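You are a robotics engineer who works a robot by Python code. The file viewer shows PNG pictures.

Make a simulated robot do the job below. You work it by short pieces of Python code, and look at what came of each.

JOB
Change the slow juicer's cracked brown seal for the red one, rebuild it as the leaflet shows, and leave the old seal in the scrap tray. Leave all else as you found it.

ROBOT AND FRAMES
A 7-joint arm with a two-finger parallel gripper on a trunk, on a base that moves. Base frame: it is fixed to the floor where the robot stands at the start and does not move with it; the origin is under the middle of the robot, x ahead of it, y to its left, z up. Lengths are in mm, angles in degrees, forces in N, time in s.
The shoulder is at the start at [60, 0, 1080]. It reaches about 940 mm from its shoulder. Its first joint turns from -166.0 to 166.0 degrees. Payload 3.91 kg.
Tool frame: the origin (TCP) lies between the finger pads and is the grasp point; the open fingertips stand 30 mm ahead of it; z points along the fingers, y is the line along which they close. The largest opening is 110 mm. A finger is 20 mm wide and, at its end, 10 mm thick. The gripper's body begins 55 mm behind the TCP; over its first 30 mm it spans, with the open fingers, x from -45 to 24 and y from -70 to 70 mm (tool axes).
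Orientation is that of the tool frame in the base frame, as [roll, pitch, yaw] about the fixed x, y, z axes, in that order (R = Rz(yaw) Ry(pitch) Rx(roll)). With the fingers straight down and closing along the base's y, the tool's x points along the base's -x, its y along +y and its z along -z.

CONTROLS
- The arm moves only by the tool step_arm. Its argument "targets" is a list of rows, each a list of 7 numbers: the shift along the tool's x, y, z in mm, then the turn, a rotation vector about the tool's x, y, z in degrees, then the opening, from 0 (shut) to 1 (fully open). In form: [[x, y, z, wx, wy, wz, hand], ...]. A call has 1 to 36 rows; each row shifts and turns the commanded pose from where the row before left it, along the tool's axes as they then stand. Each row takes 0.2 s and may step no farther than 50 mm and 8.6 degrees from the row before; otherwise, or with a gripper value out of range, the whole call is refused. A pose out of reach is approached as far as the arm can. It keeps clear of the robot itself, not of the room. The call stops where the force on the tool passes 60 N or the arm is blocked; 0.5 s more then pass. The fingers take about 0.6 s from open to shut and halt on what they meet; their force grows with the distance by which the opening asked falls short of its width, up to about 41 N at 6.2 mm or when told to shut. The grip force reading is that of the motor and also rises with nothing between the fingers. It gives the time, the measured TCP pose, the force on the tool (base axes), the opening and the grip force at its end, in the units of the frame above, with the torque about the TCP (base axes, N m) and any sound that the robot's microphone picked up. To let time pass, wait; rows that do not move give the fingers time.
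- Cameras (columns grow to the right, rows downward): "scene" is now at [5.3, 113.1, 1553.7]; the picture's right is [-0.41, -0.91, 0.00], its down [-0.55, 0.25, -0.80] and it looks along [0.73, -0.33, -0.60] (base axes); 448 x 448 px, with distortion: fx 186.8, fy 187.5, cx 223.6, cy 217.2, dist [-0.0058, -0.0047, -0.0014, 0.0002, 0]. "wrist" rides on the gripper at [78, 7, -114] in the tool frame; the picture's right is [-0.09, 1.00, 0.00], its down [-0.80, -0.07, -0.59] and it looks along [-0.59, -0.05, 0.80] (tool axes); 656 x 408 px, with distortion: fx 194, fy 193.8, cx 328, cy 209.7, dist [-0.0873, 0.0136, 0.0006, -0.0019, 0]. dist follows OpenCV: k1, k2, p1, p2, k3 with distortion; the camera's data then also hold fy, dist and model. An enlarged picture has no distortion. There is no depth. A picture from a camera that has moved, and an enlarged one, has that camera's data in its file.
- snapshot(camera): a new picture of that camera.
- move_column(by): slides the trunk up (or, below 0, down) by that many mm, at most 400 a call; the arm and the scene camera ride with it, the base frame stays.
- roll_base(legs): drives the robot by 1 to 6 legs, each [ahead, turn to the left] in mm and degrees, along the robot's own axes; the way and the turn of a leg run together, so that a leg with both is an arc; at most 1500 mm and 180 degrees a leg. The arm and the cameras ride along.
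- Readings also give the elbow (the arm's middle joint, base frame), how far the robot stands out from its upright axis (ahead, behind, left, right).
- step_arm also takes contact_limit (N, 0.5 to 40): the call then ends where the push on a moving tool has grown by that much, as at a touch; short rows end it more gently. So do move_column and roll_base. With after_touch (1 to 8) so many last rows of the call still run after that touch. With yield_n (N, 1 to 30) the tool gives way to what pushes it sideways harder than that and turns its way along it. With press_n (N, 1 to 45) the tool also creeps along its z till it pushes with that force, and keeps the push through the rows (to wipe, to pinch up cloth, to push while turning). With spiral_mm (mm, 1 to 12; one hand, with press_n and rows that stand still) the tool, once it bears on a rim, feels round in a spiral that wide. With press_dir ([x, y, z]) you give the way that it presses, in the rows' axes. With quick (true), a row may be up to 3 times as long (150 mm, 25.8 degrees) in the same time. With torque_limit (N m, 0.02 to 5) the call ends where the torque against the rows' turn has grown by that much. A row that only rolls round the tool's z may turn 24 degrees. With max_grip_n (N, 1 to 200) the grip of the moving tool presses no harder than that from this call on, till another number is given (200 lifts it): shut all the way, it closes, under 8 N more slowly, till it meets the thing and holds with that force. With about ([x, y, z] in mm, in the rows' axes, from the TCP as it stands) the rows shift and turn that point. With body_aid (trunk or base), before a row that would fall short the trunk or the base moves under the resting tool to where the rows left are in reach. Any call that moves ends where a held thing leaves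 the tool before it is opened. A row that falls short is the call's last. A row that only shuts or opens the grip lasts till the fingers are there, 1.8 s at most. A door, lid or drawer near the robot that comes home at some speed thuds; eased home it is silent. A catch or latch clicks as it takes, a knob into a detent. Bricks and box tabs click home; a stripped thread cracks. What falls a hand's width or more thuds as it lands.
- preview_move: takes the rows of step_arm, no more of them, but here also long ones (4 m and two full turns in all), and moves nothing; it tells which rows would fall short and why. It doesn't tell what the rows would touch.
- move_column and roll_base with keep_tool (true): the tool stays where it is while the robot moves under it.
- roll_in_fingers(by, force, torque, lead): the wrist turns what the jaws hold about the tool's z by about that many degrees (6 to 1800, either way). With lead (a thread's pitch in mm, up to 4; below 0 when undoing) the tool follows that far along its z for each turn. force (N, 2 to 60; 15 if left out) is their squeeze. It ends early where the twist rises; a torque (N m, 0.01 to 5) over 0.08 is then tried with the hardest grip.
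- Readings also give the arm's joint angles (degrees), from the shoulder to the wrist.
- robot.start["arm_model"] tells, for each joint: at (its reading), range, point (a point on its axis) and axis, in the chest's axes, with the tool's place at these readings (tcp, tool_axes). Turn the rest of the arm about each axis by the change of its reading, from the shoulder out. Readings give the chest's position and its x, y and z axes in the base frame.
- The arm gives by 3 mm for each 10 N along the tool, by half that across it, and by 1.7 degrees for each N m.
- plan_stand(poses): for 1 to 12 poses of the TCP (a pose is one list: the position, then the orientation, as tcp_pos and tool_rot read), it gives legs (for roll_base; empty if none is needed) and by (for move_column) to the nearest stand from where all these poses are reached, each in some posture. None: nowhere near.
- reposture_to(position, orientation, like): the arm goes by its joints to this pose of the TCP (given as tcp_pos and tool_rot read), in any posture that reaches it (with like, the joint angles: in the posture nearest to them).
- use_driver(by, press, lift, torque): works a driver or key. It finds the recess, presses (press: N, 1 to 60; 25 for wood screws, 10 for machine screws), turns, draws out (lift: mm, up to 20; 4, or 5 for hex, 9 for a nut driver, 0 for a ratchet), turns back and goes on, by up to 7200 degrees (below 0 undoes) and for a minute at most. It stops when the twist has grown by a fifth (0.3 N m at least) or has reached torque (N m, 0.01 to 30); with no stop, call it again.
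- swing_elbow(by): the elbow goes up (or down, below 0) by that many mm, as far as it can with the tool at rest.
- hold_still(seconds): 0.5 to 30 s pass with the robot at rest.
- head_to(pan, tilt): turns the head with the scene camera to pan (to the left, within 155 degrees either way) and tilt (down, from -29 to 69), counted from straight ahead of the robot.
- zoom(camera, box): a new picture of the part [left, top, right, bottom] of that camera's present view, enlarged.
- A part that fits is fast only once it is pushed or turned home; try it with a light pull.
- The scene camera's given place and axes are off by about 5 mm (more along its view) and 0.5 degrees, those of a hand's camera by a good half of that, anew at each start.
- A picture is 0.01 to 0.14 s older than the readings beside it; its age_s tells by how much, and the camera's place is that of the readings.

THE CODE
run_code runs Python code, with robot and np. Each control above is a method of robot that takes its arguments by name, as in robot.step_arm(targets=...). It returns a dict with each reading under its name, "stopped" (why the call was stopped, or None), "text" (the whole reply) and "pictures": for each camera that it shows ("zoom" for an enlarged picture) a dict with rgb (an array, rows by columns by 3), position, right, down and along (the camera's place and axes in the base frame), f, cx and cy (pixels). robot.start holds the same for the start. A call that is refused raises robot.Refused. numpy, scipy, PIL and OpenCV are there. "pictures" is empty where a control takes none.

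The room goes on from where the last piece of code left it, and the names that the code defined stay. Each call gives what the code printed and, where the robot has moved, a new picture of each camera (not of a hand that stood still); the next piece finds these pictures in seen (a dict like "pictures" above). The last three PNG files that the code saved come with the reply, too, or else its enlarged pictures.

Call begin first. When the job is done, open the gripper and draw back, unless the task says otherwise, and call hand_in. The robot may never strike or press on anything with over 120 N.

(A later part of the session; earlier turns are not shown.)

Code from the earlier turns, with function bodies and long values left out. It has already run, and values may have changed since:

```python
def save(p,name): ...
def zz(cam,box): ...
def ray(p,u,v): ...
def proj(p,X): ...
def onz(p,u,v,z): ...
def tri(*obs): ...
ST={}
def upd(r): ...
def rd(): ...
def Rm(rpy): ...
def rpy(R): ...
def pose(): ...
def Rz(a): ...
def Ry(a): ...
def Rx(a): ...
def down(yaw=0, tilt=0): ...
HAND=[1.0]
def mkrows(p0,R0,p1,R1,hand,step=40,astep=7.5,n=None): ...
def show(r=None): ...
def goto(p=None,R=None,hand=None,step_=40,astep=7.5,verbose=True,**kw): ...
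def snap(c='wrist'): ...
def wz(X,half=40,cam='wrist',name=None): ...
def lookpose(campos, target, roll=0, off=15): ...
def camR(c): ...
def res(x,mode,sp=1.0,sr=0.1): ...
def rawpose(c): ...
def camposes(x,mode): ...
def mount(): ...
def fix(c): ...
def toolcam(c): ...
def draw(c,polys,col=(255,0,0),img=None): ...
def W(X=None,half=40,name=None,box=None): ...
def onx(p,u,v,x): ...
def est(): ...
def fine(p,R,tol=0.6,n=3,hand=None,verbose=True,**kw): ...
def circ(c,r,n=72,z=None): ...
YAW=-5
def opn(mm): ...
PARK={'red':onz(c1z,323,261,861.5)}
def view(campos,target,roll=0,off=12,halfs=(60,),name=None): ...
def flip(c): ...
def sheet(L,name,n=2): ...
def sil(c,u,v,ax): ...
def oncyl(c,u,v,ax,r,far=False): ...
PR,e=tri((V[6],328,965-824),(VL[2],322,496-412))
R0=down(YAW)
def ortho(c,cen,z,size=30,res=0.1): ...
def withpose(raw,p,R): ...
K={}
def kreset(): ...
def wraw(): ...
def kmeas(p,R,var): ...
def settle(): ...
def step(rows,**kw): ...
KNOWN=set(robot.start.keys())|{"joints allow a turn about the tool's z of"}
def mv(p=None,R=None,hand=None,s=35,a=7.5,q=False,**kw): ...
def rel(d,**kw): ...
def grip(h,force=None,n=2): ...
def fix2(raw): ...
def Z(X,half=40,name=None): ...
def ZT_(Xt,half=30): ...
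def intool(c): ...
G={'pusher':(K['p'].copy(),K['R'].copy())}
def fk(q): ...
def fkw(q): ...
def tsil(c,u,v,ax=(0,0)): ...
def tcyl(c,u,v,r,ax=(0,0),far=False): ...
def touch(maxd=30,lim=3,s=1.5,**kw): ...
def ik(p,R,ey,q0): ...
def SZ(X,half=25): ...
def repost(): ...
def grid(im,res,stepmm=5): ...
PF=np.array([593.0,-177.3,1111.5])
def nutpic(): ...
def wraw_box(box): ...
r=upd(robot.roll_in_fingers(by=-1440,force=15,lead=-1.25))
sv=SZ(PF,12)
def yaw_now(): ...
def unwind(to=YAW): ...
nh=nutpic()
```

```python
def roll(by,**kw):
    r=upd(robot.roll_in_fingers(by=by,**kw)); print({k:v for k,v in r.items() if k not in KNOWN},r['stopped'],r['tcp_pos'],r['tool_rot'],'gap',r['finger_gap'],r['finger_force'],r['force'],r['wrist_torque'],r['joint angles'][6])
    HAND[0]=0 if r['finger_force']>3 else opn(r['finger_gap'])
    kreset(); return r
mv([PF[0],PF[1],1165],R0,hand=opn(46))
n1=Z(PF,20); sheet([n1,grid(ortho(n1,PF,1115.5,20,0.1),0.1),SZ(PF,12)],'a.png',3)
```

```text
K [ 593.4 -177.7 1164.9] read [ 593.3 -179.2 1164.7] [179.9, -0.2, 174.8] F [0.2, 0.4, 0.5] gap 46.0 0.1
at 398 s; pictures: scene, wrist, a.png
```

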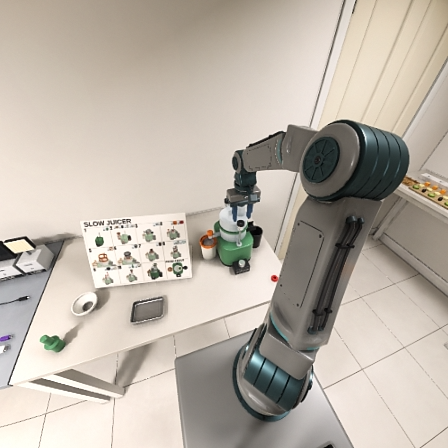

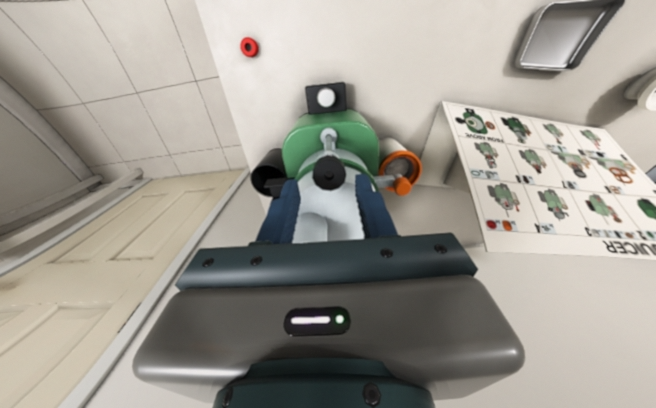

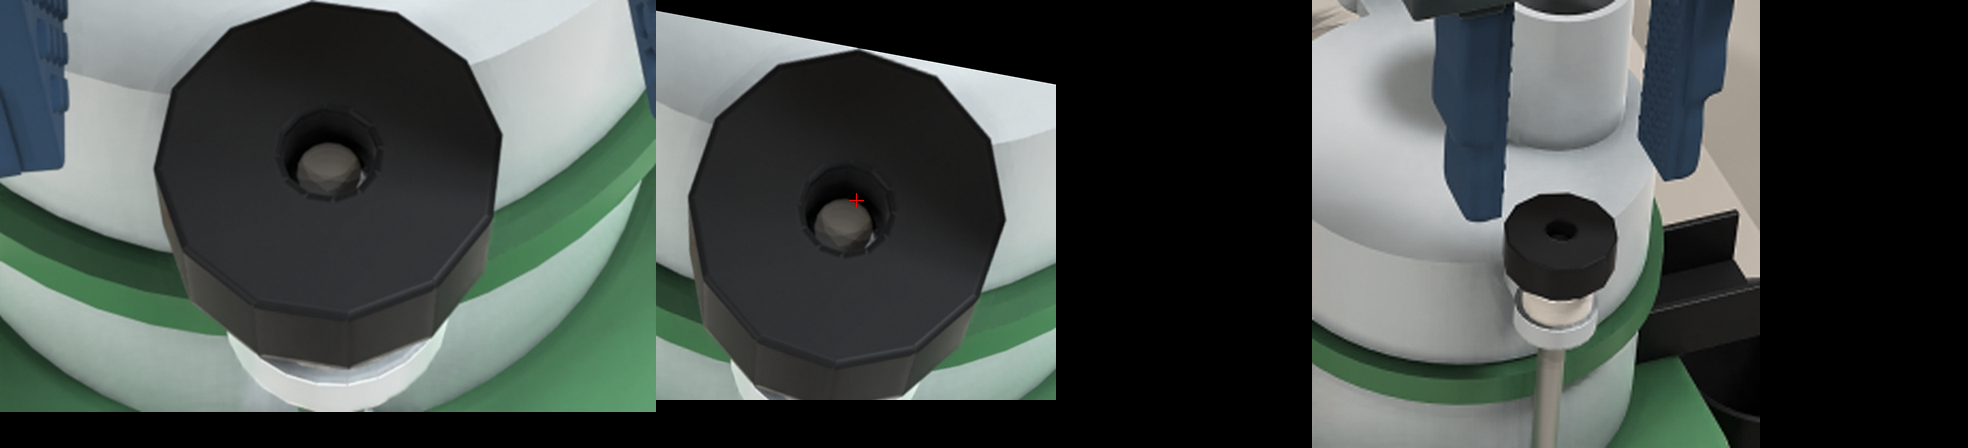

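```python
PF=np.array([593.1,-176.9,1111.5])
mv([PF[0],PF[1],1150],down(-19),q=True)
mv([PF[0],PF[1],1131.5],down(-19),contact_limit=6)
grip(0,20)
nA=nutpic()
r=rel([0,0,20],s=2.5,contact_limit=6)
sheet([nA,nutpic(),SZ(PF,12)],'a.png',3)
```

```text
K [ 593.2 -176.9 1131.6] read [ 593.9 -177.1 1131.9] [179.8, -0.1, 161.1] F [-0.5, -0.6, 0.4] gap 46.0 0.0 
gap 30.4 gf 16.9 F [-1.5, -0.8, 0.3] T [-0.03, 0.03, 0.03] 
  >> stopped in row 2 the force on the tool changed by as much as was asked; the commanded pose now lies on the row's line, as far along as the tool got
K [ 593.5 -176.8 1131.9] read [ 594.  -176.6 1131.8] [179.8, -0.1, 161.1] F [0.4, -0.8, -0.1] gap 30.4 17.1 STOP stopped in row 2: the force on the tool changed by as much as was aske
at 404 s; pictures: scene, wrist, a.png
```

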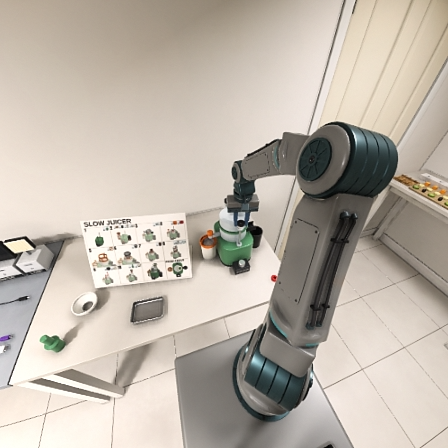

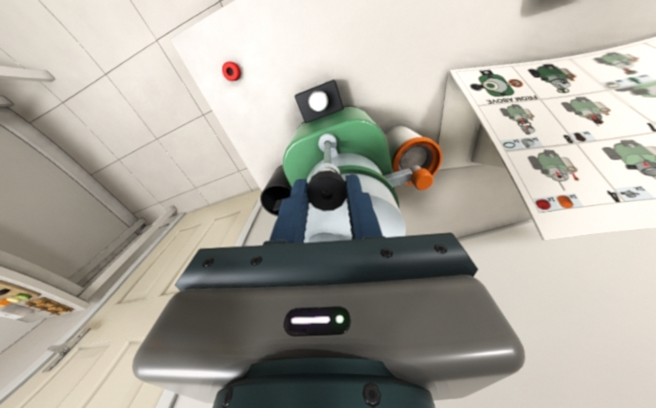

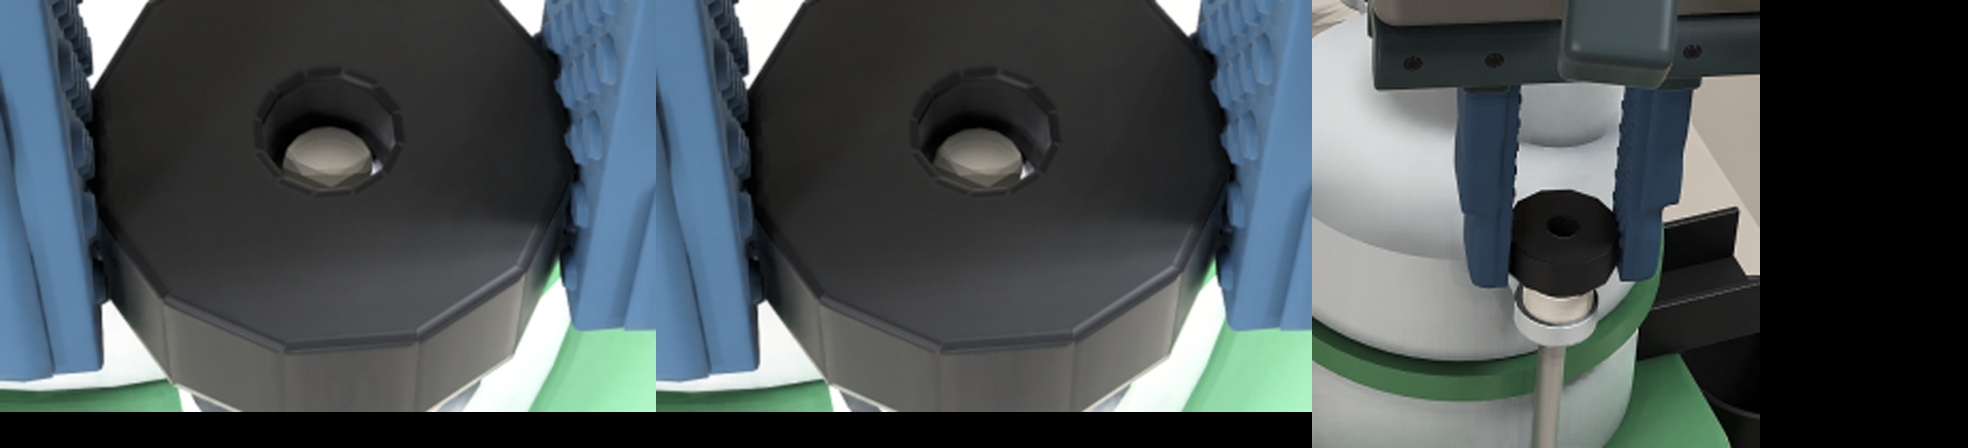

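```python
r=step([[0,0,-0.08,0,0,-7.5,0]]*12); rd(); show(r)
r=rel([0,0,20],s=2.5,contact_limit=6)
sheet([nutpic(),SZ(PF,12)],'a.png',2)
```

```text
tcp [593.6, -176.4, 1134.4] rot [180.0, 0.2, -108.6] F [-0.4, 3.6, 0.2] T [0.11, 0.04, -0.03] gap 30.4 gf 17.5 stop None snd None
K [ 593.5 -176.9 1152.7] read [ 593.8 -177.7 1152.6] [-179.8, 0.1, -108.8] F [-0.1, -0.6, -0.6] gap 30.4 16.9
at 410 s; pictures: scene, wrist, a.png
```

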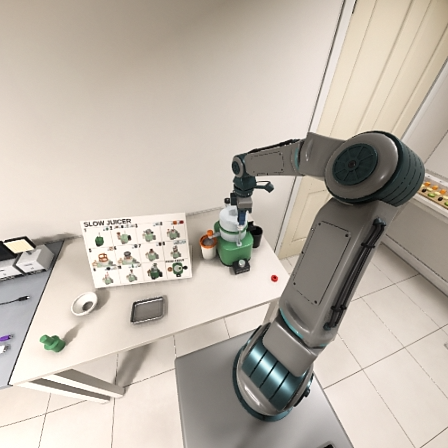

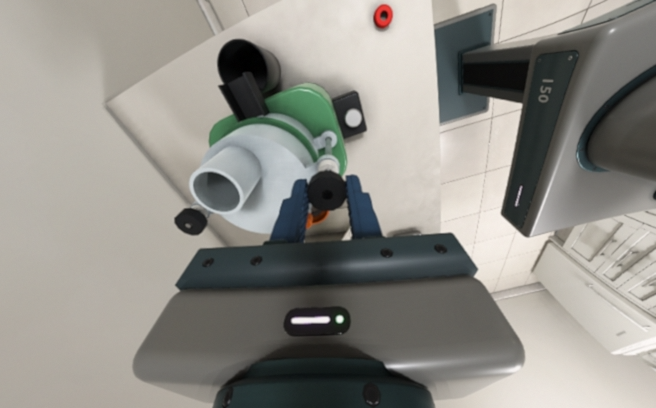

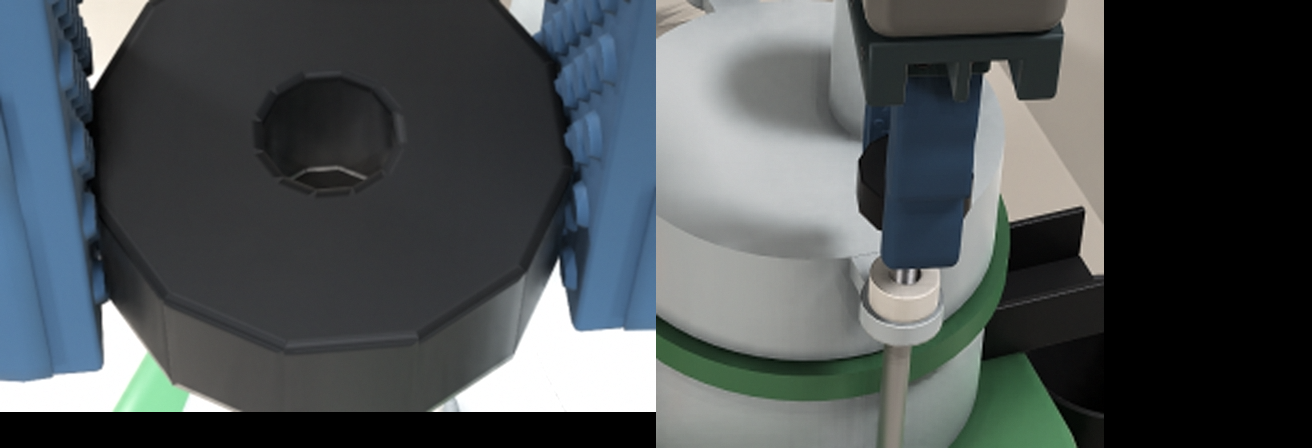

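```python
rel([0,0,30],q=True); unwind()
def park(name,xy,zapp,open_mm,up=60,maxd=30,R=None,via=1150,lim=3):
    R=R0 if R is None else R
    mv([xy[0],xy[1],max(via,zapp)],R,s=45,q=True); mv([xy[0],xy[1],zapp+40],R,s=45,q=True); mv([xy[0],xy[1],zapp],R,contact_limit=6)
    print(ST['joint angles'],ST['elbow'])
    r=touch(maxd,lim=lim)
    if r['stopped']:
        PARK[name]=(K['p'].copy(),K['R'].copy())
        grip(opn(open_mm)); rel([0,0,up],s=15,q=True)
    return r
mv([500,-200,1180],R0,q=True)
park('nutF',[450,-215],895,50)
save(ZT_([0,0,80],25),'a.png')
```

```text
K [ 450.  -215.   894.8] read [ 450.  -215.1  894.3] [-180.0, 0.0, 174.9] F [0.2, -0.2, 0.4] gap 30.4 17.4 
[36.9, 37.5, 11.4, 135.9, -45.2, 9.9, 17.1] [362.9, -205.8, 1439.1]
  >> stopped in row 11 the force on the tool changed by as much as was asked; the commanded pose now lies on the row's line, as far along as the tool got
touch K [ 449.7 -215.3  881.8] read [ 448.9 -215.9  881.7] F [0.3, -1.1, 0.4] T [-0.01, 0.03, 0.0] gap 30.4
gap 50.6 gf 0.0 F [0.4, -0.3, -1.0] T [-0.04, -0.03, 0.04]
at 428 s; pictures: scene, wrist, a.png
```

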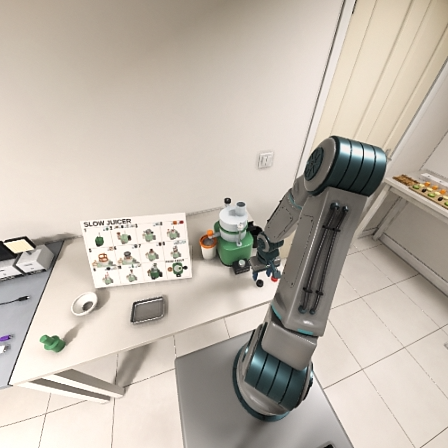

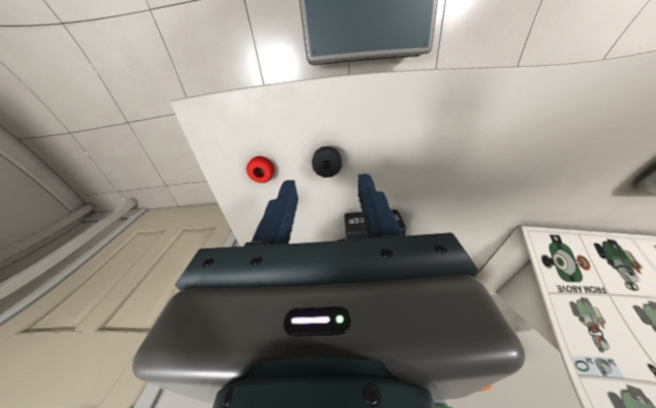

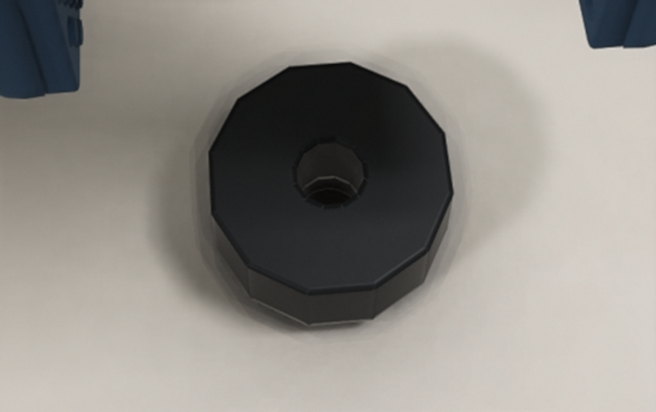

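```python
mv([470,-200,1170],R0,s=45,q=True,hand=opn(36)); mv([PF[0],PF[1],1190],R0,q=True); mv([PF[0],PF[1],1150],R0)
s1_=Z(PF-[0,0,12],20); sheet([s1_,grid(ortho(s1_,PF,1111.3,15,0.075),0.1),grid(ortho(s1_,PF,1095.5,15,0.075),0.1),SZ(PF-[0,0,10],8)],'a.png',2); print(ST['joint angles'])
```

```text
K [ 593.  -177.  1150.3] read [ 592.7 -177.3 1151. ] [-179.8, 0.1, 174.9] F [0.5, 0.3, -0.4] gap 36.4 0.0 
[51.2, 21.5, 47.1, 107.2, -18.5, 59.0, 3.8]
at 433 s; pictures: scene, wrist, a.png
```

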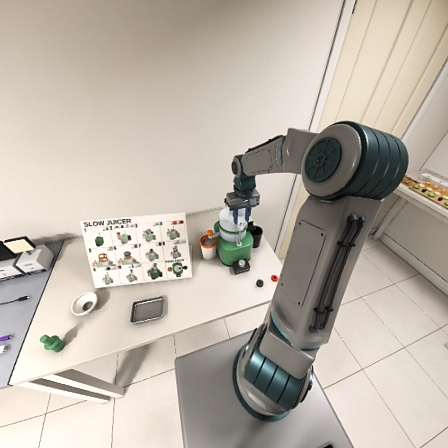

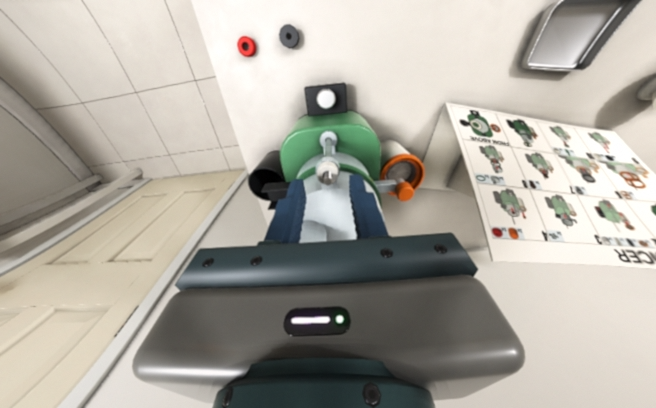

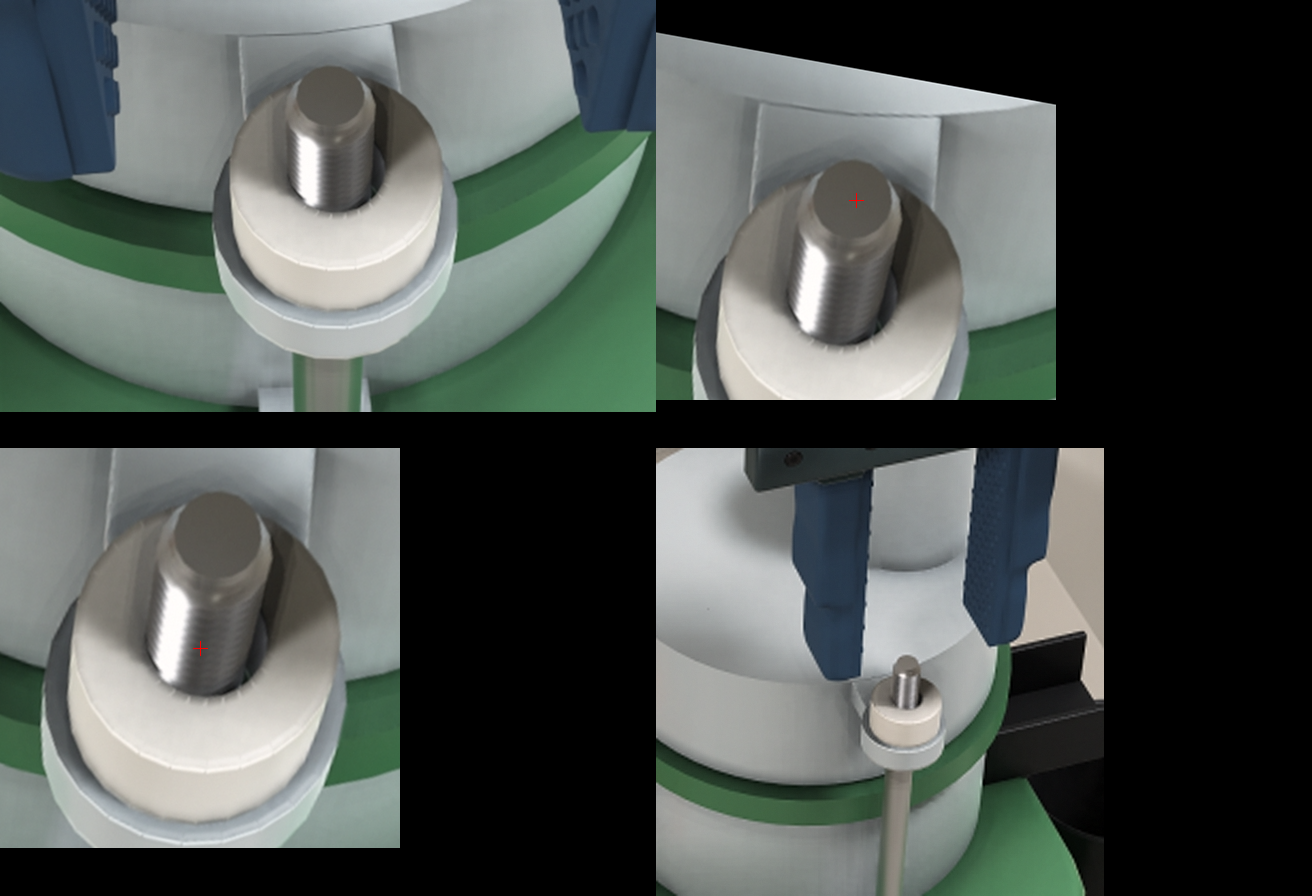

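```python
PF=np.array([593.2,-176.8,1111.3])
mv([PF[0]+0.2,PF[1]-0.2,1117],R0,s=10,contact_limit=4)
grip(0,15)
G['spF']=(K['p'].copy(),K['R'].copy())
pA=nutpic()
r=rel([0,0,35],s=3,contact_limit=6)
sheet([pA,nutpic(),SZ(PF,12)],'a.png',3)
```

```text
K [ 593.2 -176.9 1117.1] read [ 592.8 -176.6 1117.5] [-179.8, 0.1, 174.9] F [-0.1, -0.9, 1.0] gap 36.4 0.0 
gap 19.2 gf 12.0 F [0.4, 0.4, -0.1] T [-0.02, -0.01, 0.01] 
K [ 593.1 -177.  1152.3] read [ 592.8 -177.6 1152.6] [-179.8, 0.1, 174.9] F [0.0, -0.7, 0.2] gap 19.2 12.3
at 441 s; pictures: scene, wrist, a.png
```

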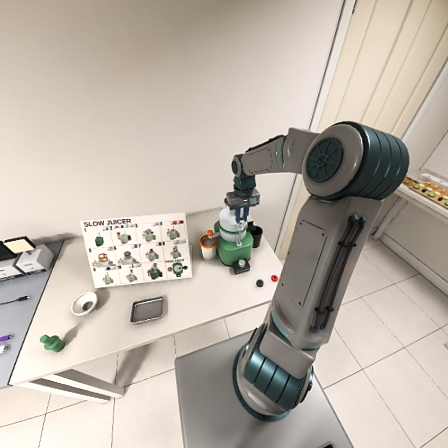

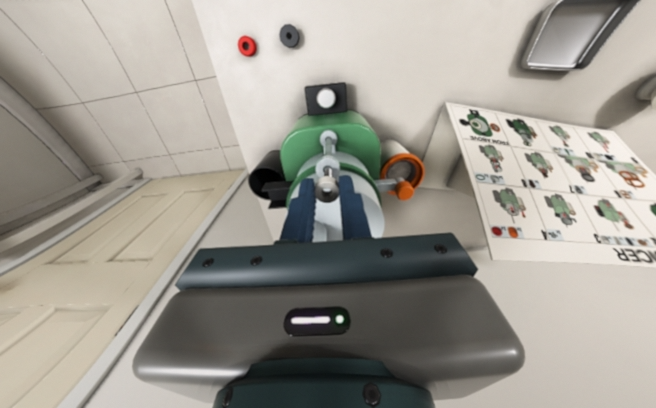

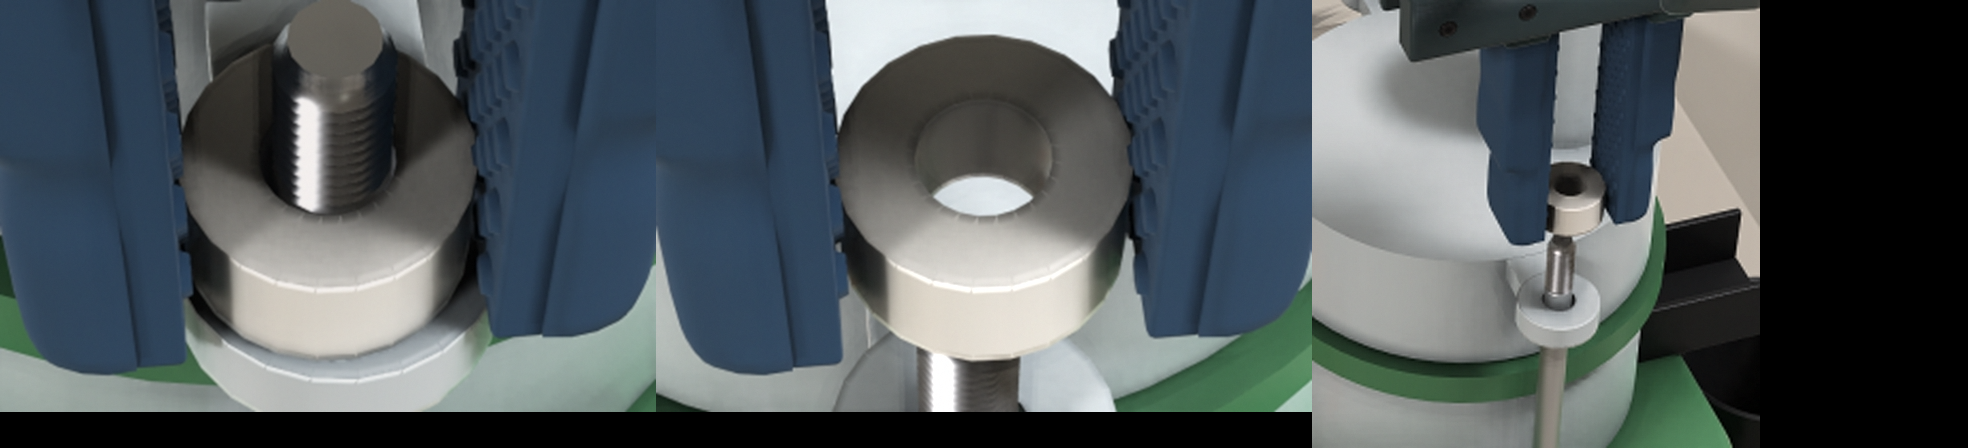

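```python
rel([0,0,25],q=True)
park('spF',[487,-250],893,38,via=1175)
pk=ZT_([0,0,85],20)
mv([487,-250,1200],R0,s=45,q=True,hand=opn(46)); mv([PR[0],PR[1],1220],R0,s=45,q=True); mv([PR[0],PR[1],1180],R0)
n2=Z(PR,20); sheet([pk,n2,grid(ortho(n2,PR,1111.3,20,0.1),0.1)],'a.png',3); print(ST['joint angles'],PR)
```

```text
K [ 486.9 -249.9  892.7] read [ 486.8 -249.9  892.3] [179.9, -0.1, 174.9] F [1.0, 0.0, 0.3] gap 19.2 12.0 
[44.7, 41.5, 19.0, 126.7, -43.4, 18.3, 12.1] [350.4, -241.7, 1420.6]
  >> stopped in row 10 the force on the tool changed by as much as was asked; the commanded pose now lies on the row's line, as far along as the tool got
touch K [ 487.2 -249.5  879.9] read [ 487.9 -248.6  879.9] F [-1.0, 0.3, 1.2] T [-0.03, 0.0, 0.01] gap 19.2
gap 38.2 gf 0.1 F [0.2, 0.3, 0.5] T [-0.02, 0.0, 0.01] 
K [ 756.4 -190.5 1179.9] read [ 756.1 -190.1 1179.7] [-180.0, -0.1, 174.9] F [-0.5, 0.0, 0.9] gap 46.1 0.0 
[31.7, 44.7, 42.9, 65.4, -29.0, 80.2, 7.5] [ 756.6 -190.8 1111.3]
at 460 s; pictures: scene, wrist, a.png
```

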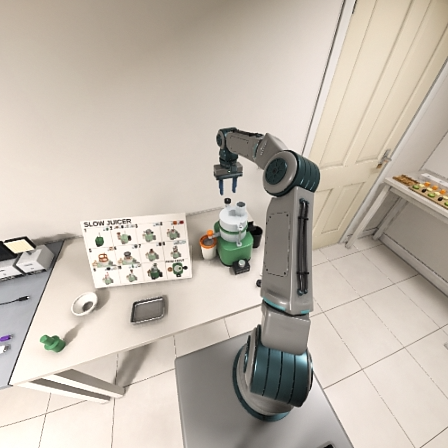

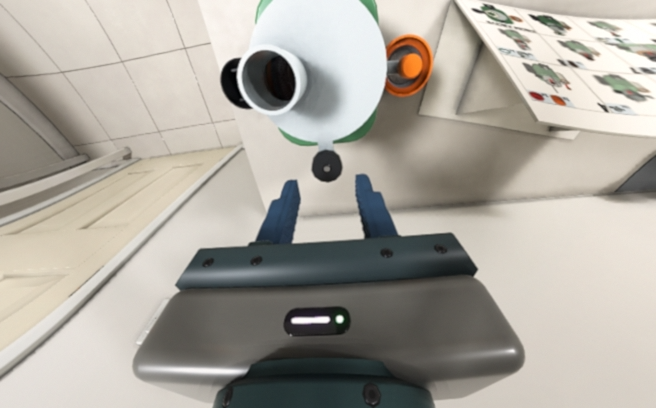

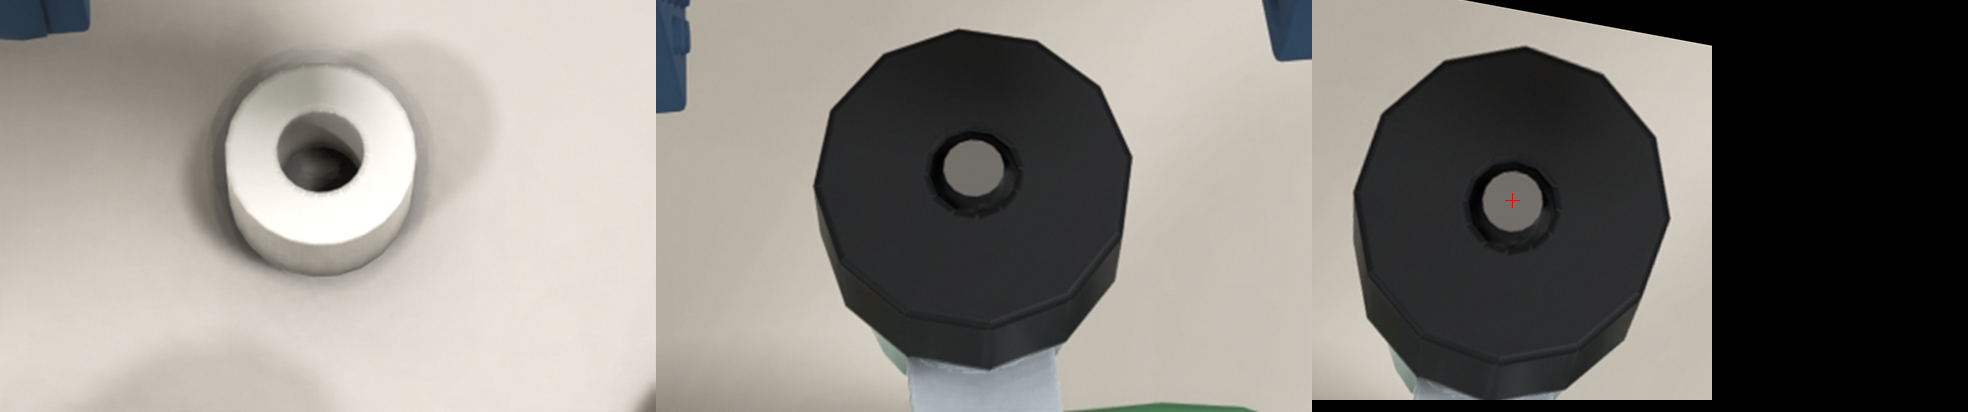

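```python
PR=np.array([756.6,-190.8,1111.3])
mv([PR[0],PR[1],1160],down(-20),q=True,hand=opn(44))
mv([PR[0],PR[1],1128],down(-20),contact_limit=6)
r=roll(-1800,force=15,lead=-1.25)
sheet([nutpic(),SZ(PR,12)],'a.png')
```

```text
K [ 756.6 -190.7 1127.9] read [ 756.6 -190.4 1127.6] [-180.0, -0.2, 160.0] F [0.4, -0.4, 0.2] gap 45.5 0.1 
{'fingers rolled': -910.0, 'strokes': 6} None [757.1, -189.6, 1130.7] [179.6, -0.4, -8.8] gap 47.4 0.0 [0.3, 0.0, 0.6] [-0.01, 0.0, 0.01] -165.7
at 528 s; pictures: scene, wrist, a.png
```

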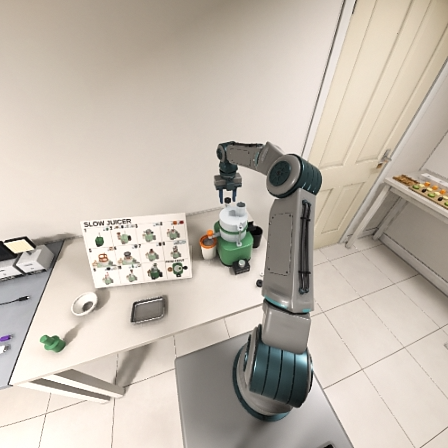

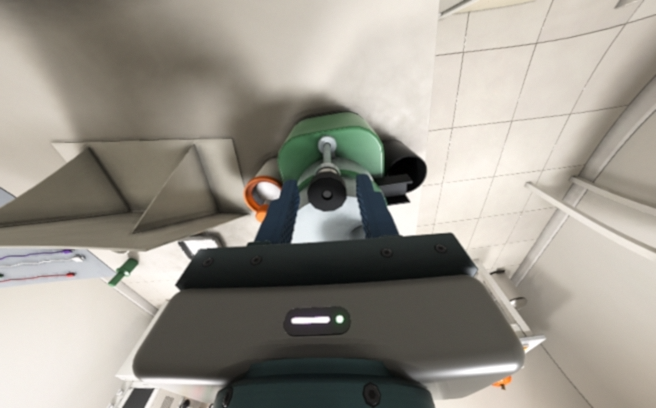

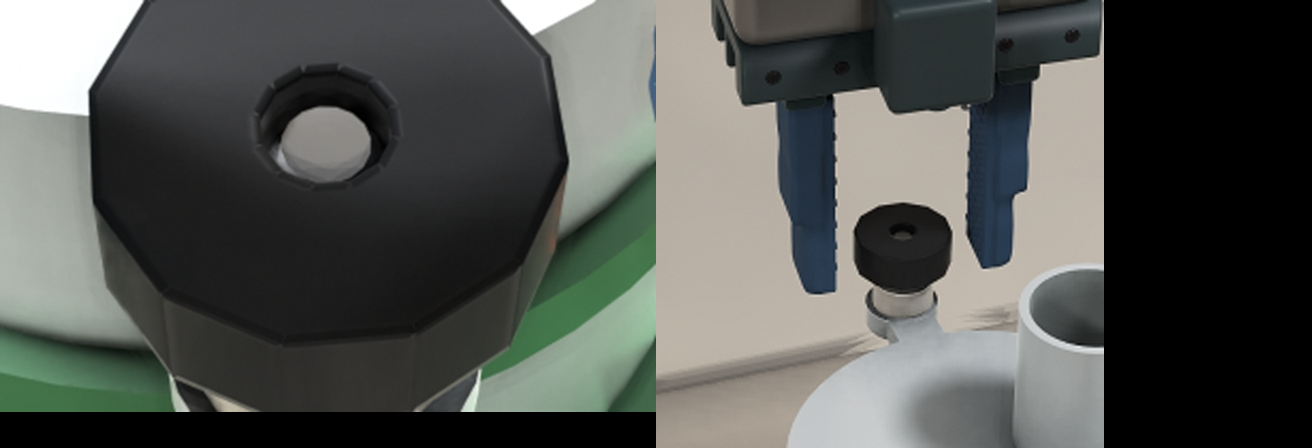

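```python
r=roll(-900,force=15,lead=-1.25)
sheet([nutpic(),SZ(PR,12)],'a.png'); print(HAND)
```

```text
{'fingers rolled': -710.0, 'strokes': 5} it has come off its thread and is still held [756.2, -189.7, 1137.2] [-179.8, -0.6, -19.1] gap 30.6 12.0 [-1.8, -0.1, -0.4] [0.04, 0.0, 0.0] -159.6
[0]
at 586 s; pictures: scene, wrist, a.png
```

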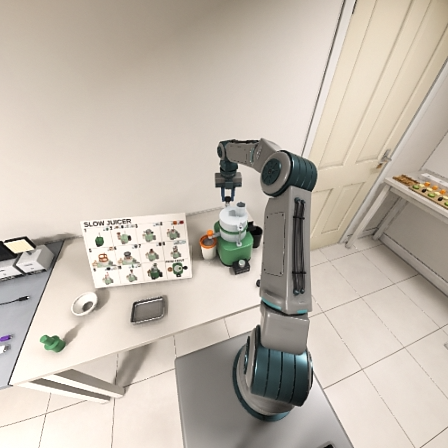

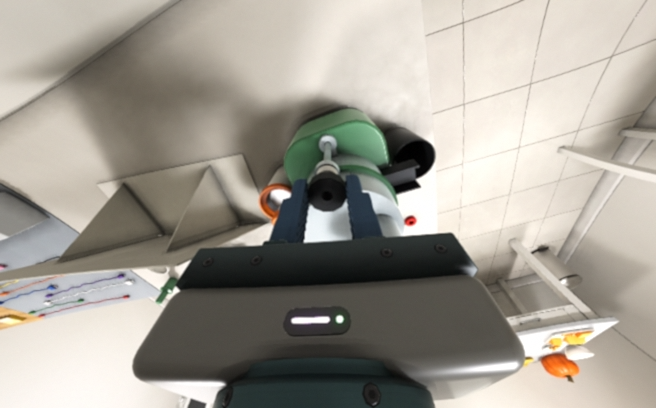

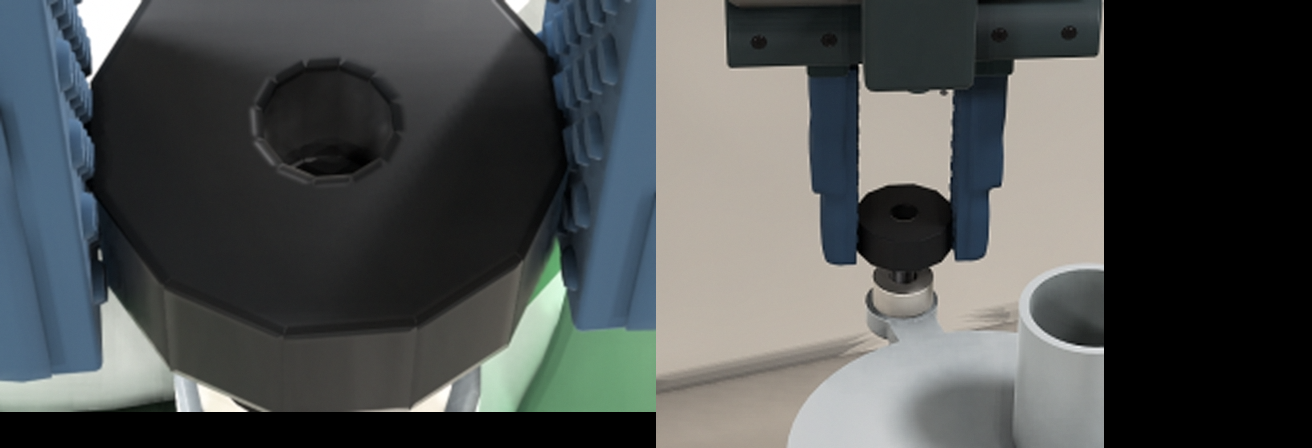

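```python
r=rel([0,0,20],s=3,contact_limit=6)
if not r['stopped']:
    rel([0,0,60],q=True); unwind(); print(ST['finger_gap'])
    mv([560,-150,1220],R0,s=45,q=True)
    park('nutR',[452,-150],893,50,via=1190)
    save(ZT_([0,0,80],25),'a.png')
```

```text
K [ 756.3 -189.9 1157.8] read [ 756.  -190.1 1158.4] [-179.8, -0.6, -19.1] F [-0.5, 0.1, 0.7] gap 30.6 12.5 
30.6
K [ 451.9 -149.8  892.6] read [ 451.7 -149.6  892. ] [-179.9, -0.1, 174.7] F [-0.5, 0.5, -0.2] gap 30.6 12.2 
[16.1, 36.4, -0.2, 140.4, 0.0, 3.3, -15.7] [398.8, -127.8, 1445.1]
  >> stopped in row 9 the force on the tool changed by as much as was asked; the commanded pose now lies on the row's line, as far along as the tool got
touch K [ 451.5 -149.9  882.4] read [ 450.7 -149.9  882.2] F [-0.5, 0.7, 1.1] T [0.02, -0.01, -0.02] gap 30.6
gap 50.4 gf 0.0 F [-0.4, 0.5, -0.3] T [-0.01, -0.02, 0.0]
at 609 s; pictures: scene, wrist, a.png
```

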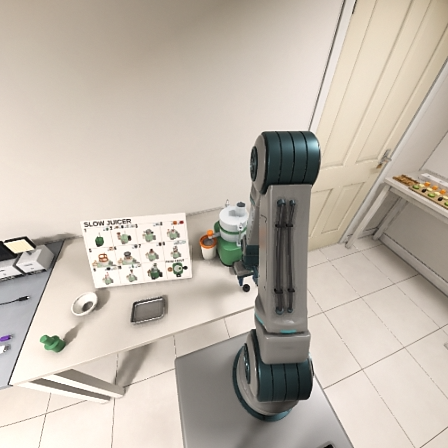

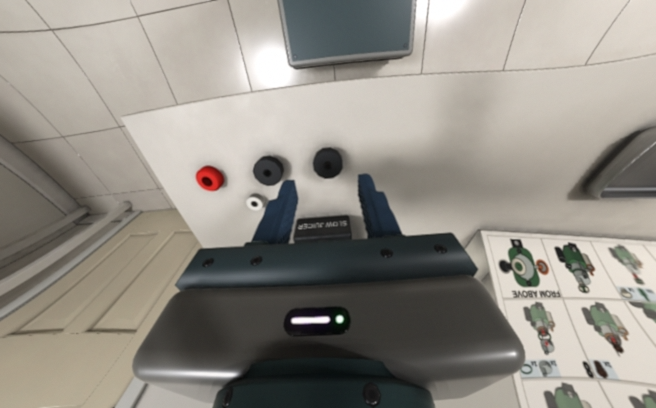

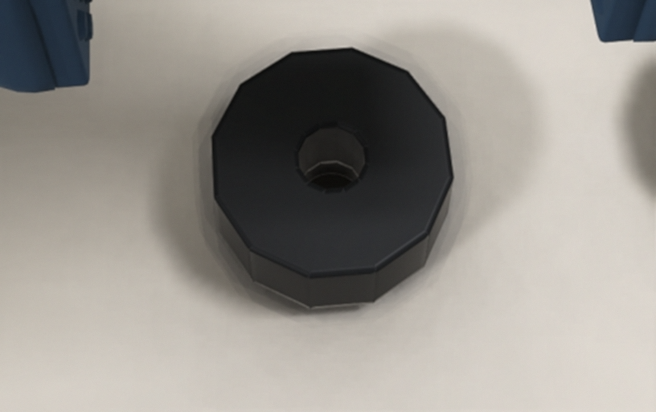

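```python
mv([460,-150,1200],R0,s=45,q=True,hand=opn(36)); mv([PR[0],PR[1],1220],R0,s=45,q=True); mv([PR[0],PR[1],1180],R0,q=True);  mv([PR[0],PR[1],1150],R0)
s2_=Z(PR-[0,0,12],20); sheet([s2_,grid(ortho(s2_,PR,1111.3,15,0.075),0.1),grid(ortho(s2_,PR,1095.5,15,0.075),0.1)],'a.png',3); print(ST['joint angles'])
```

```text
K [ 757.3 -191.  1149.9] read [ 758.8 -191.4 1149.7] [179.9, -0.1, 174.9] F [0.3, 0.4, -0.1] gap 35.9 0.0 
[10.8, 40.2, 1.9, 68.0, -1.1, 72.0, -8.6]
at 616 s; pictures: scene, wrist, a.png
```

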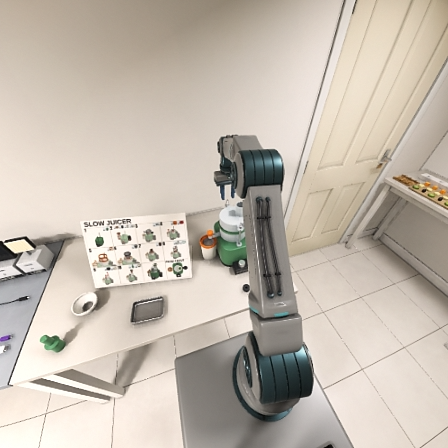

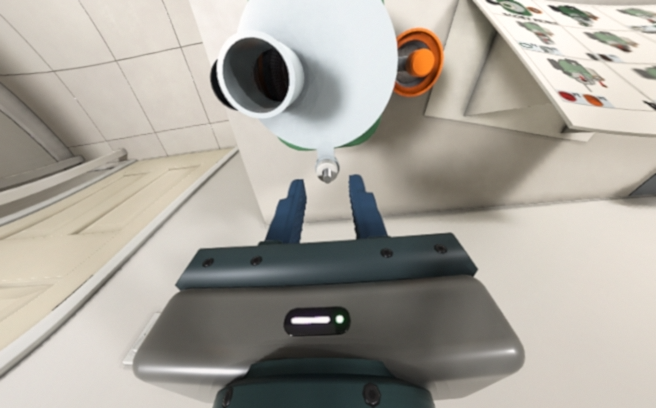

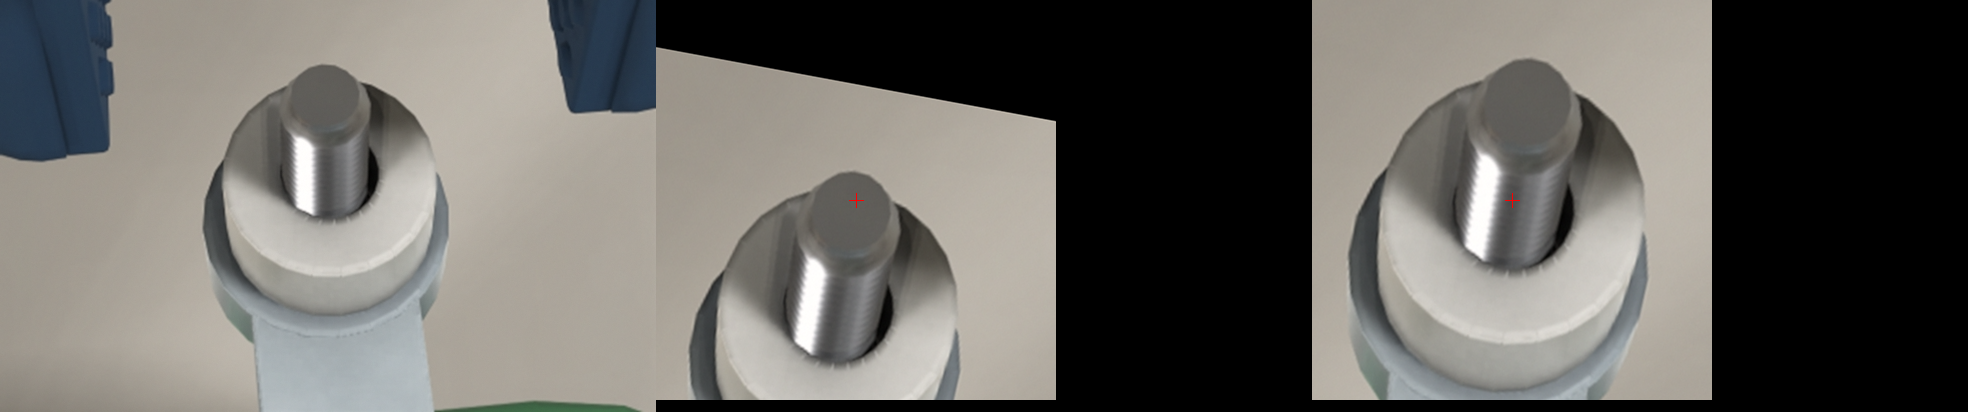

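```python
def aim(c,X): 
    return np.array(X,float)-c['pt']+K['p']
t=aim(s2_,[755.9,-190.7,0]); print(t)
mv([t[0],t[1],1117.5],R0,s=10,contact_limit=4)
grip(0,15)
G['spR']=(K['p'].copy(),K['R'].copy())
pA=nutpic()
r=rel([0,0,35],s=3,contact_limit=6)
pB=nutpic()
if not r['stopped']:
    rel([0,0,60],q=True); mv([560,-300,1210],R0,s=45,q=True)
    park('spR',[490,-320],892,38,via=1190)
    sheet([pA,pB,ZT_([0,0,85],20)],'a.png',3)
```

```text
[ 755.3 -190.5    0.1]
K [ 755.3 -190.4 1117.8] read [ 755.3 -189.8 1118.6] [179.9, -0.1, 174.9] F [-0.8, 0.1, -0.2] gap 35.9 0.1 
gap 19.3 gf 11.8 F [-0.9, 0.4, -0.1] T [-0.02, 0.02, 0.0] 
K [ 755.6 -190.5 1152.7] read [ 755.9 -190.8 1152.3] [180.0, 0.0, 174.9] F [0.0, -0.2, -0.4] gap 19.3 12.7 
K [ 490.2 -320.2  892.2] read [ 490.4 -320.6  892.6] [180.0, 0.0, 174.9] F [-0.6, 0.5, 0.0] gap 19.3 12.2 
[34.2, 42.7, -2.0, 118.2, 4.5, 19.3, -39.5] [381.5, -217.4, 1413.8]
  >> stopped in row 9 the force on the tool changed by as much as was asked; the commanded pose now lies on the row's line, as far along as the tool got
touch K [ 490.6 -320.4  881.4] read [ 491.5 -320.9  881.5] F [0.4, 0.8, 0.3] T [0.04, 0.01, 0.0] gap 19.3
gap 38.3 gf 0.0 F [0.8, -0.2, 0.0] T [0.02, -0.04, 0.02]
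at 640 s; pictures: scene, wrist, a.png
```

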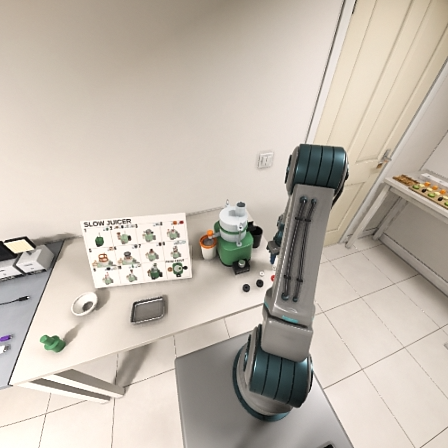

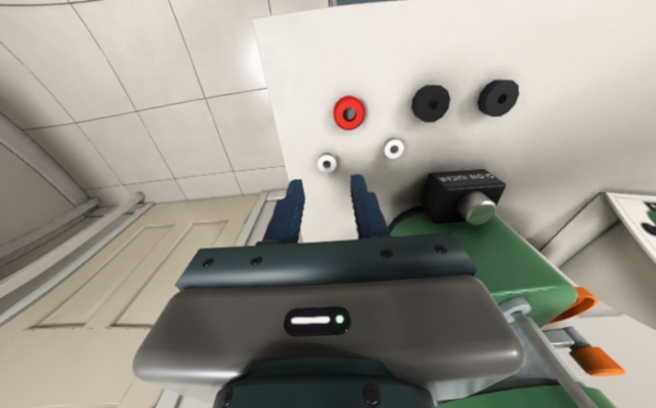

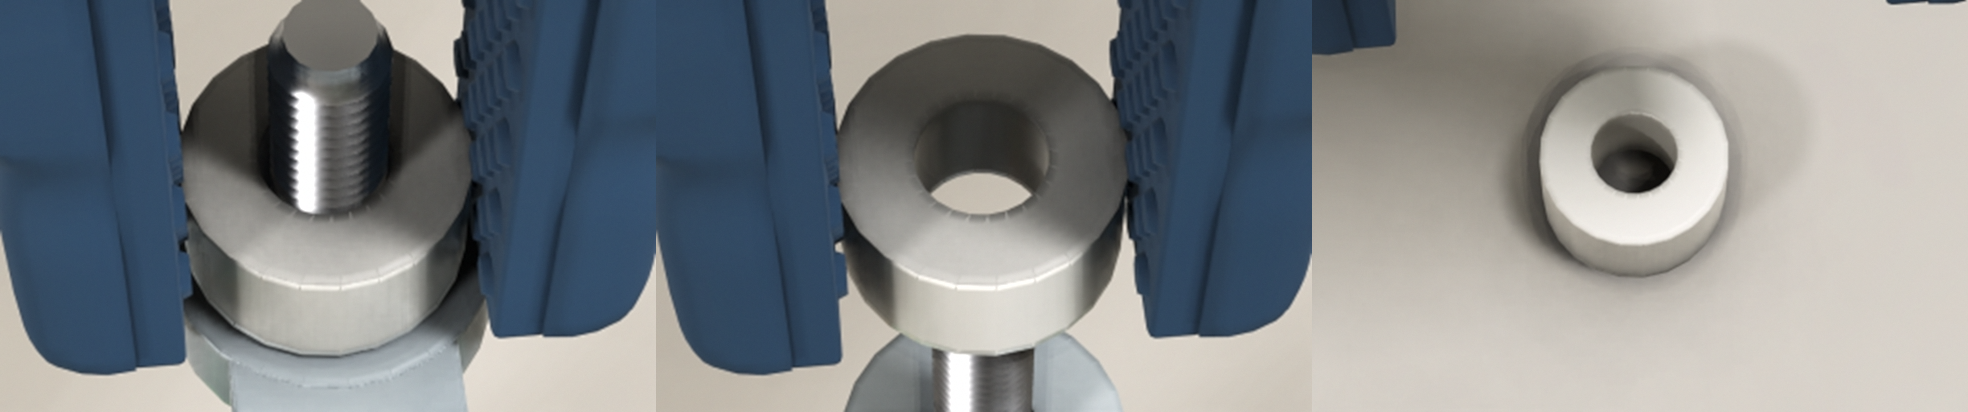

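```python
mv([490,-300,1220],R0,s=45,q=True,hand=opn(62)); repost()
mv([672,-215.6,1240],R0,q=True); mv([672,-215.6,1180],R0)
l0=Z([672,-215.6,1135],30); lF=Z([PF[0],PF[1],1090],15); lR=Z([PR[0],PR[1],1090],12)
sheet([l0,grid(ortho(l0,[672,-215.6],1135,30,0.15),.1),lF,lR],'a.png',2)
save(SZ([675,-184,1060],25),'b.png')
```

```text
[58.0, 25.4, 64.9, 76.4, -22.8, 92.1, 3.8] [270.3, -178.2, 1499.7] None
K [ 671.8 -215.6 1179.7] read [ 671.4 -215.6 1179.3] [-179.9, 0.0, 175.0] F [-0.1, 0.3, -0.6] gap 62.5 0.1
at 650 s; pictures: scene, wrist, a.png, b.png
```

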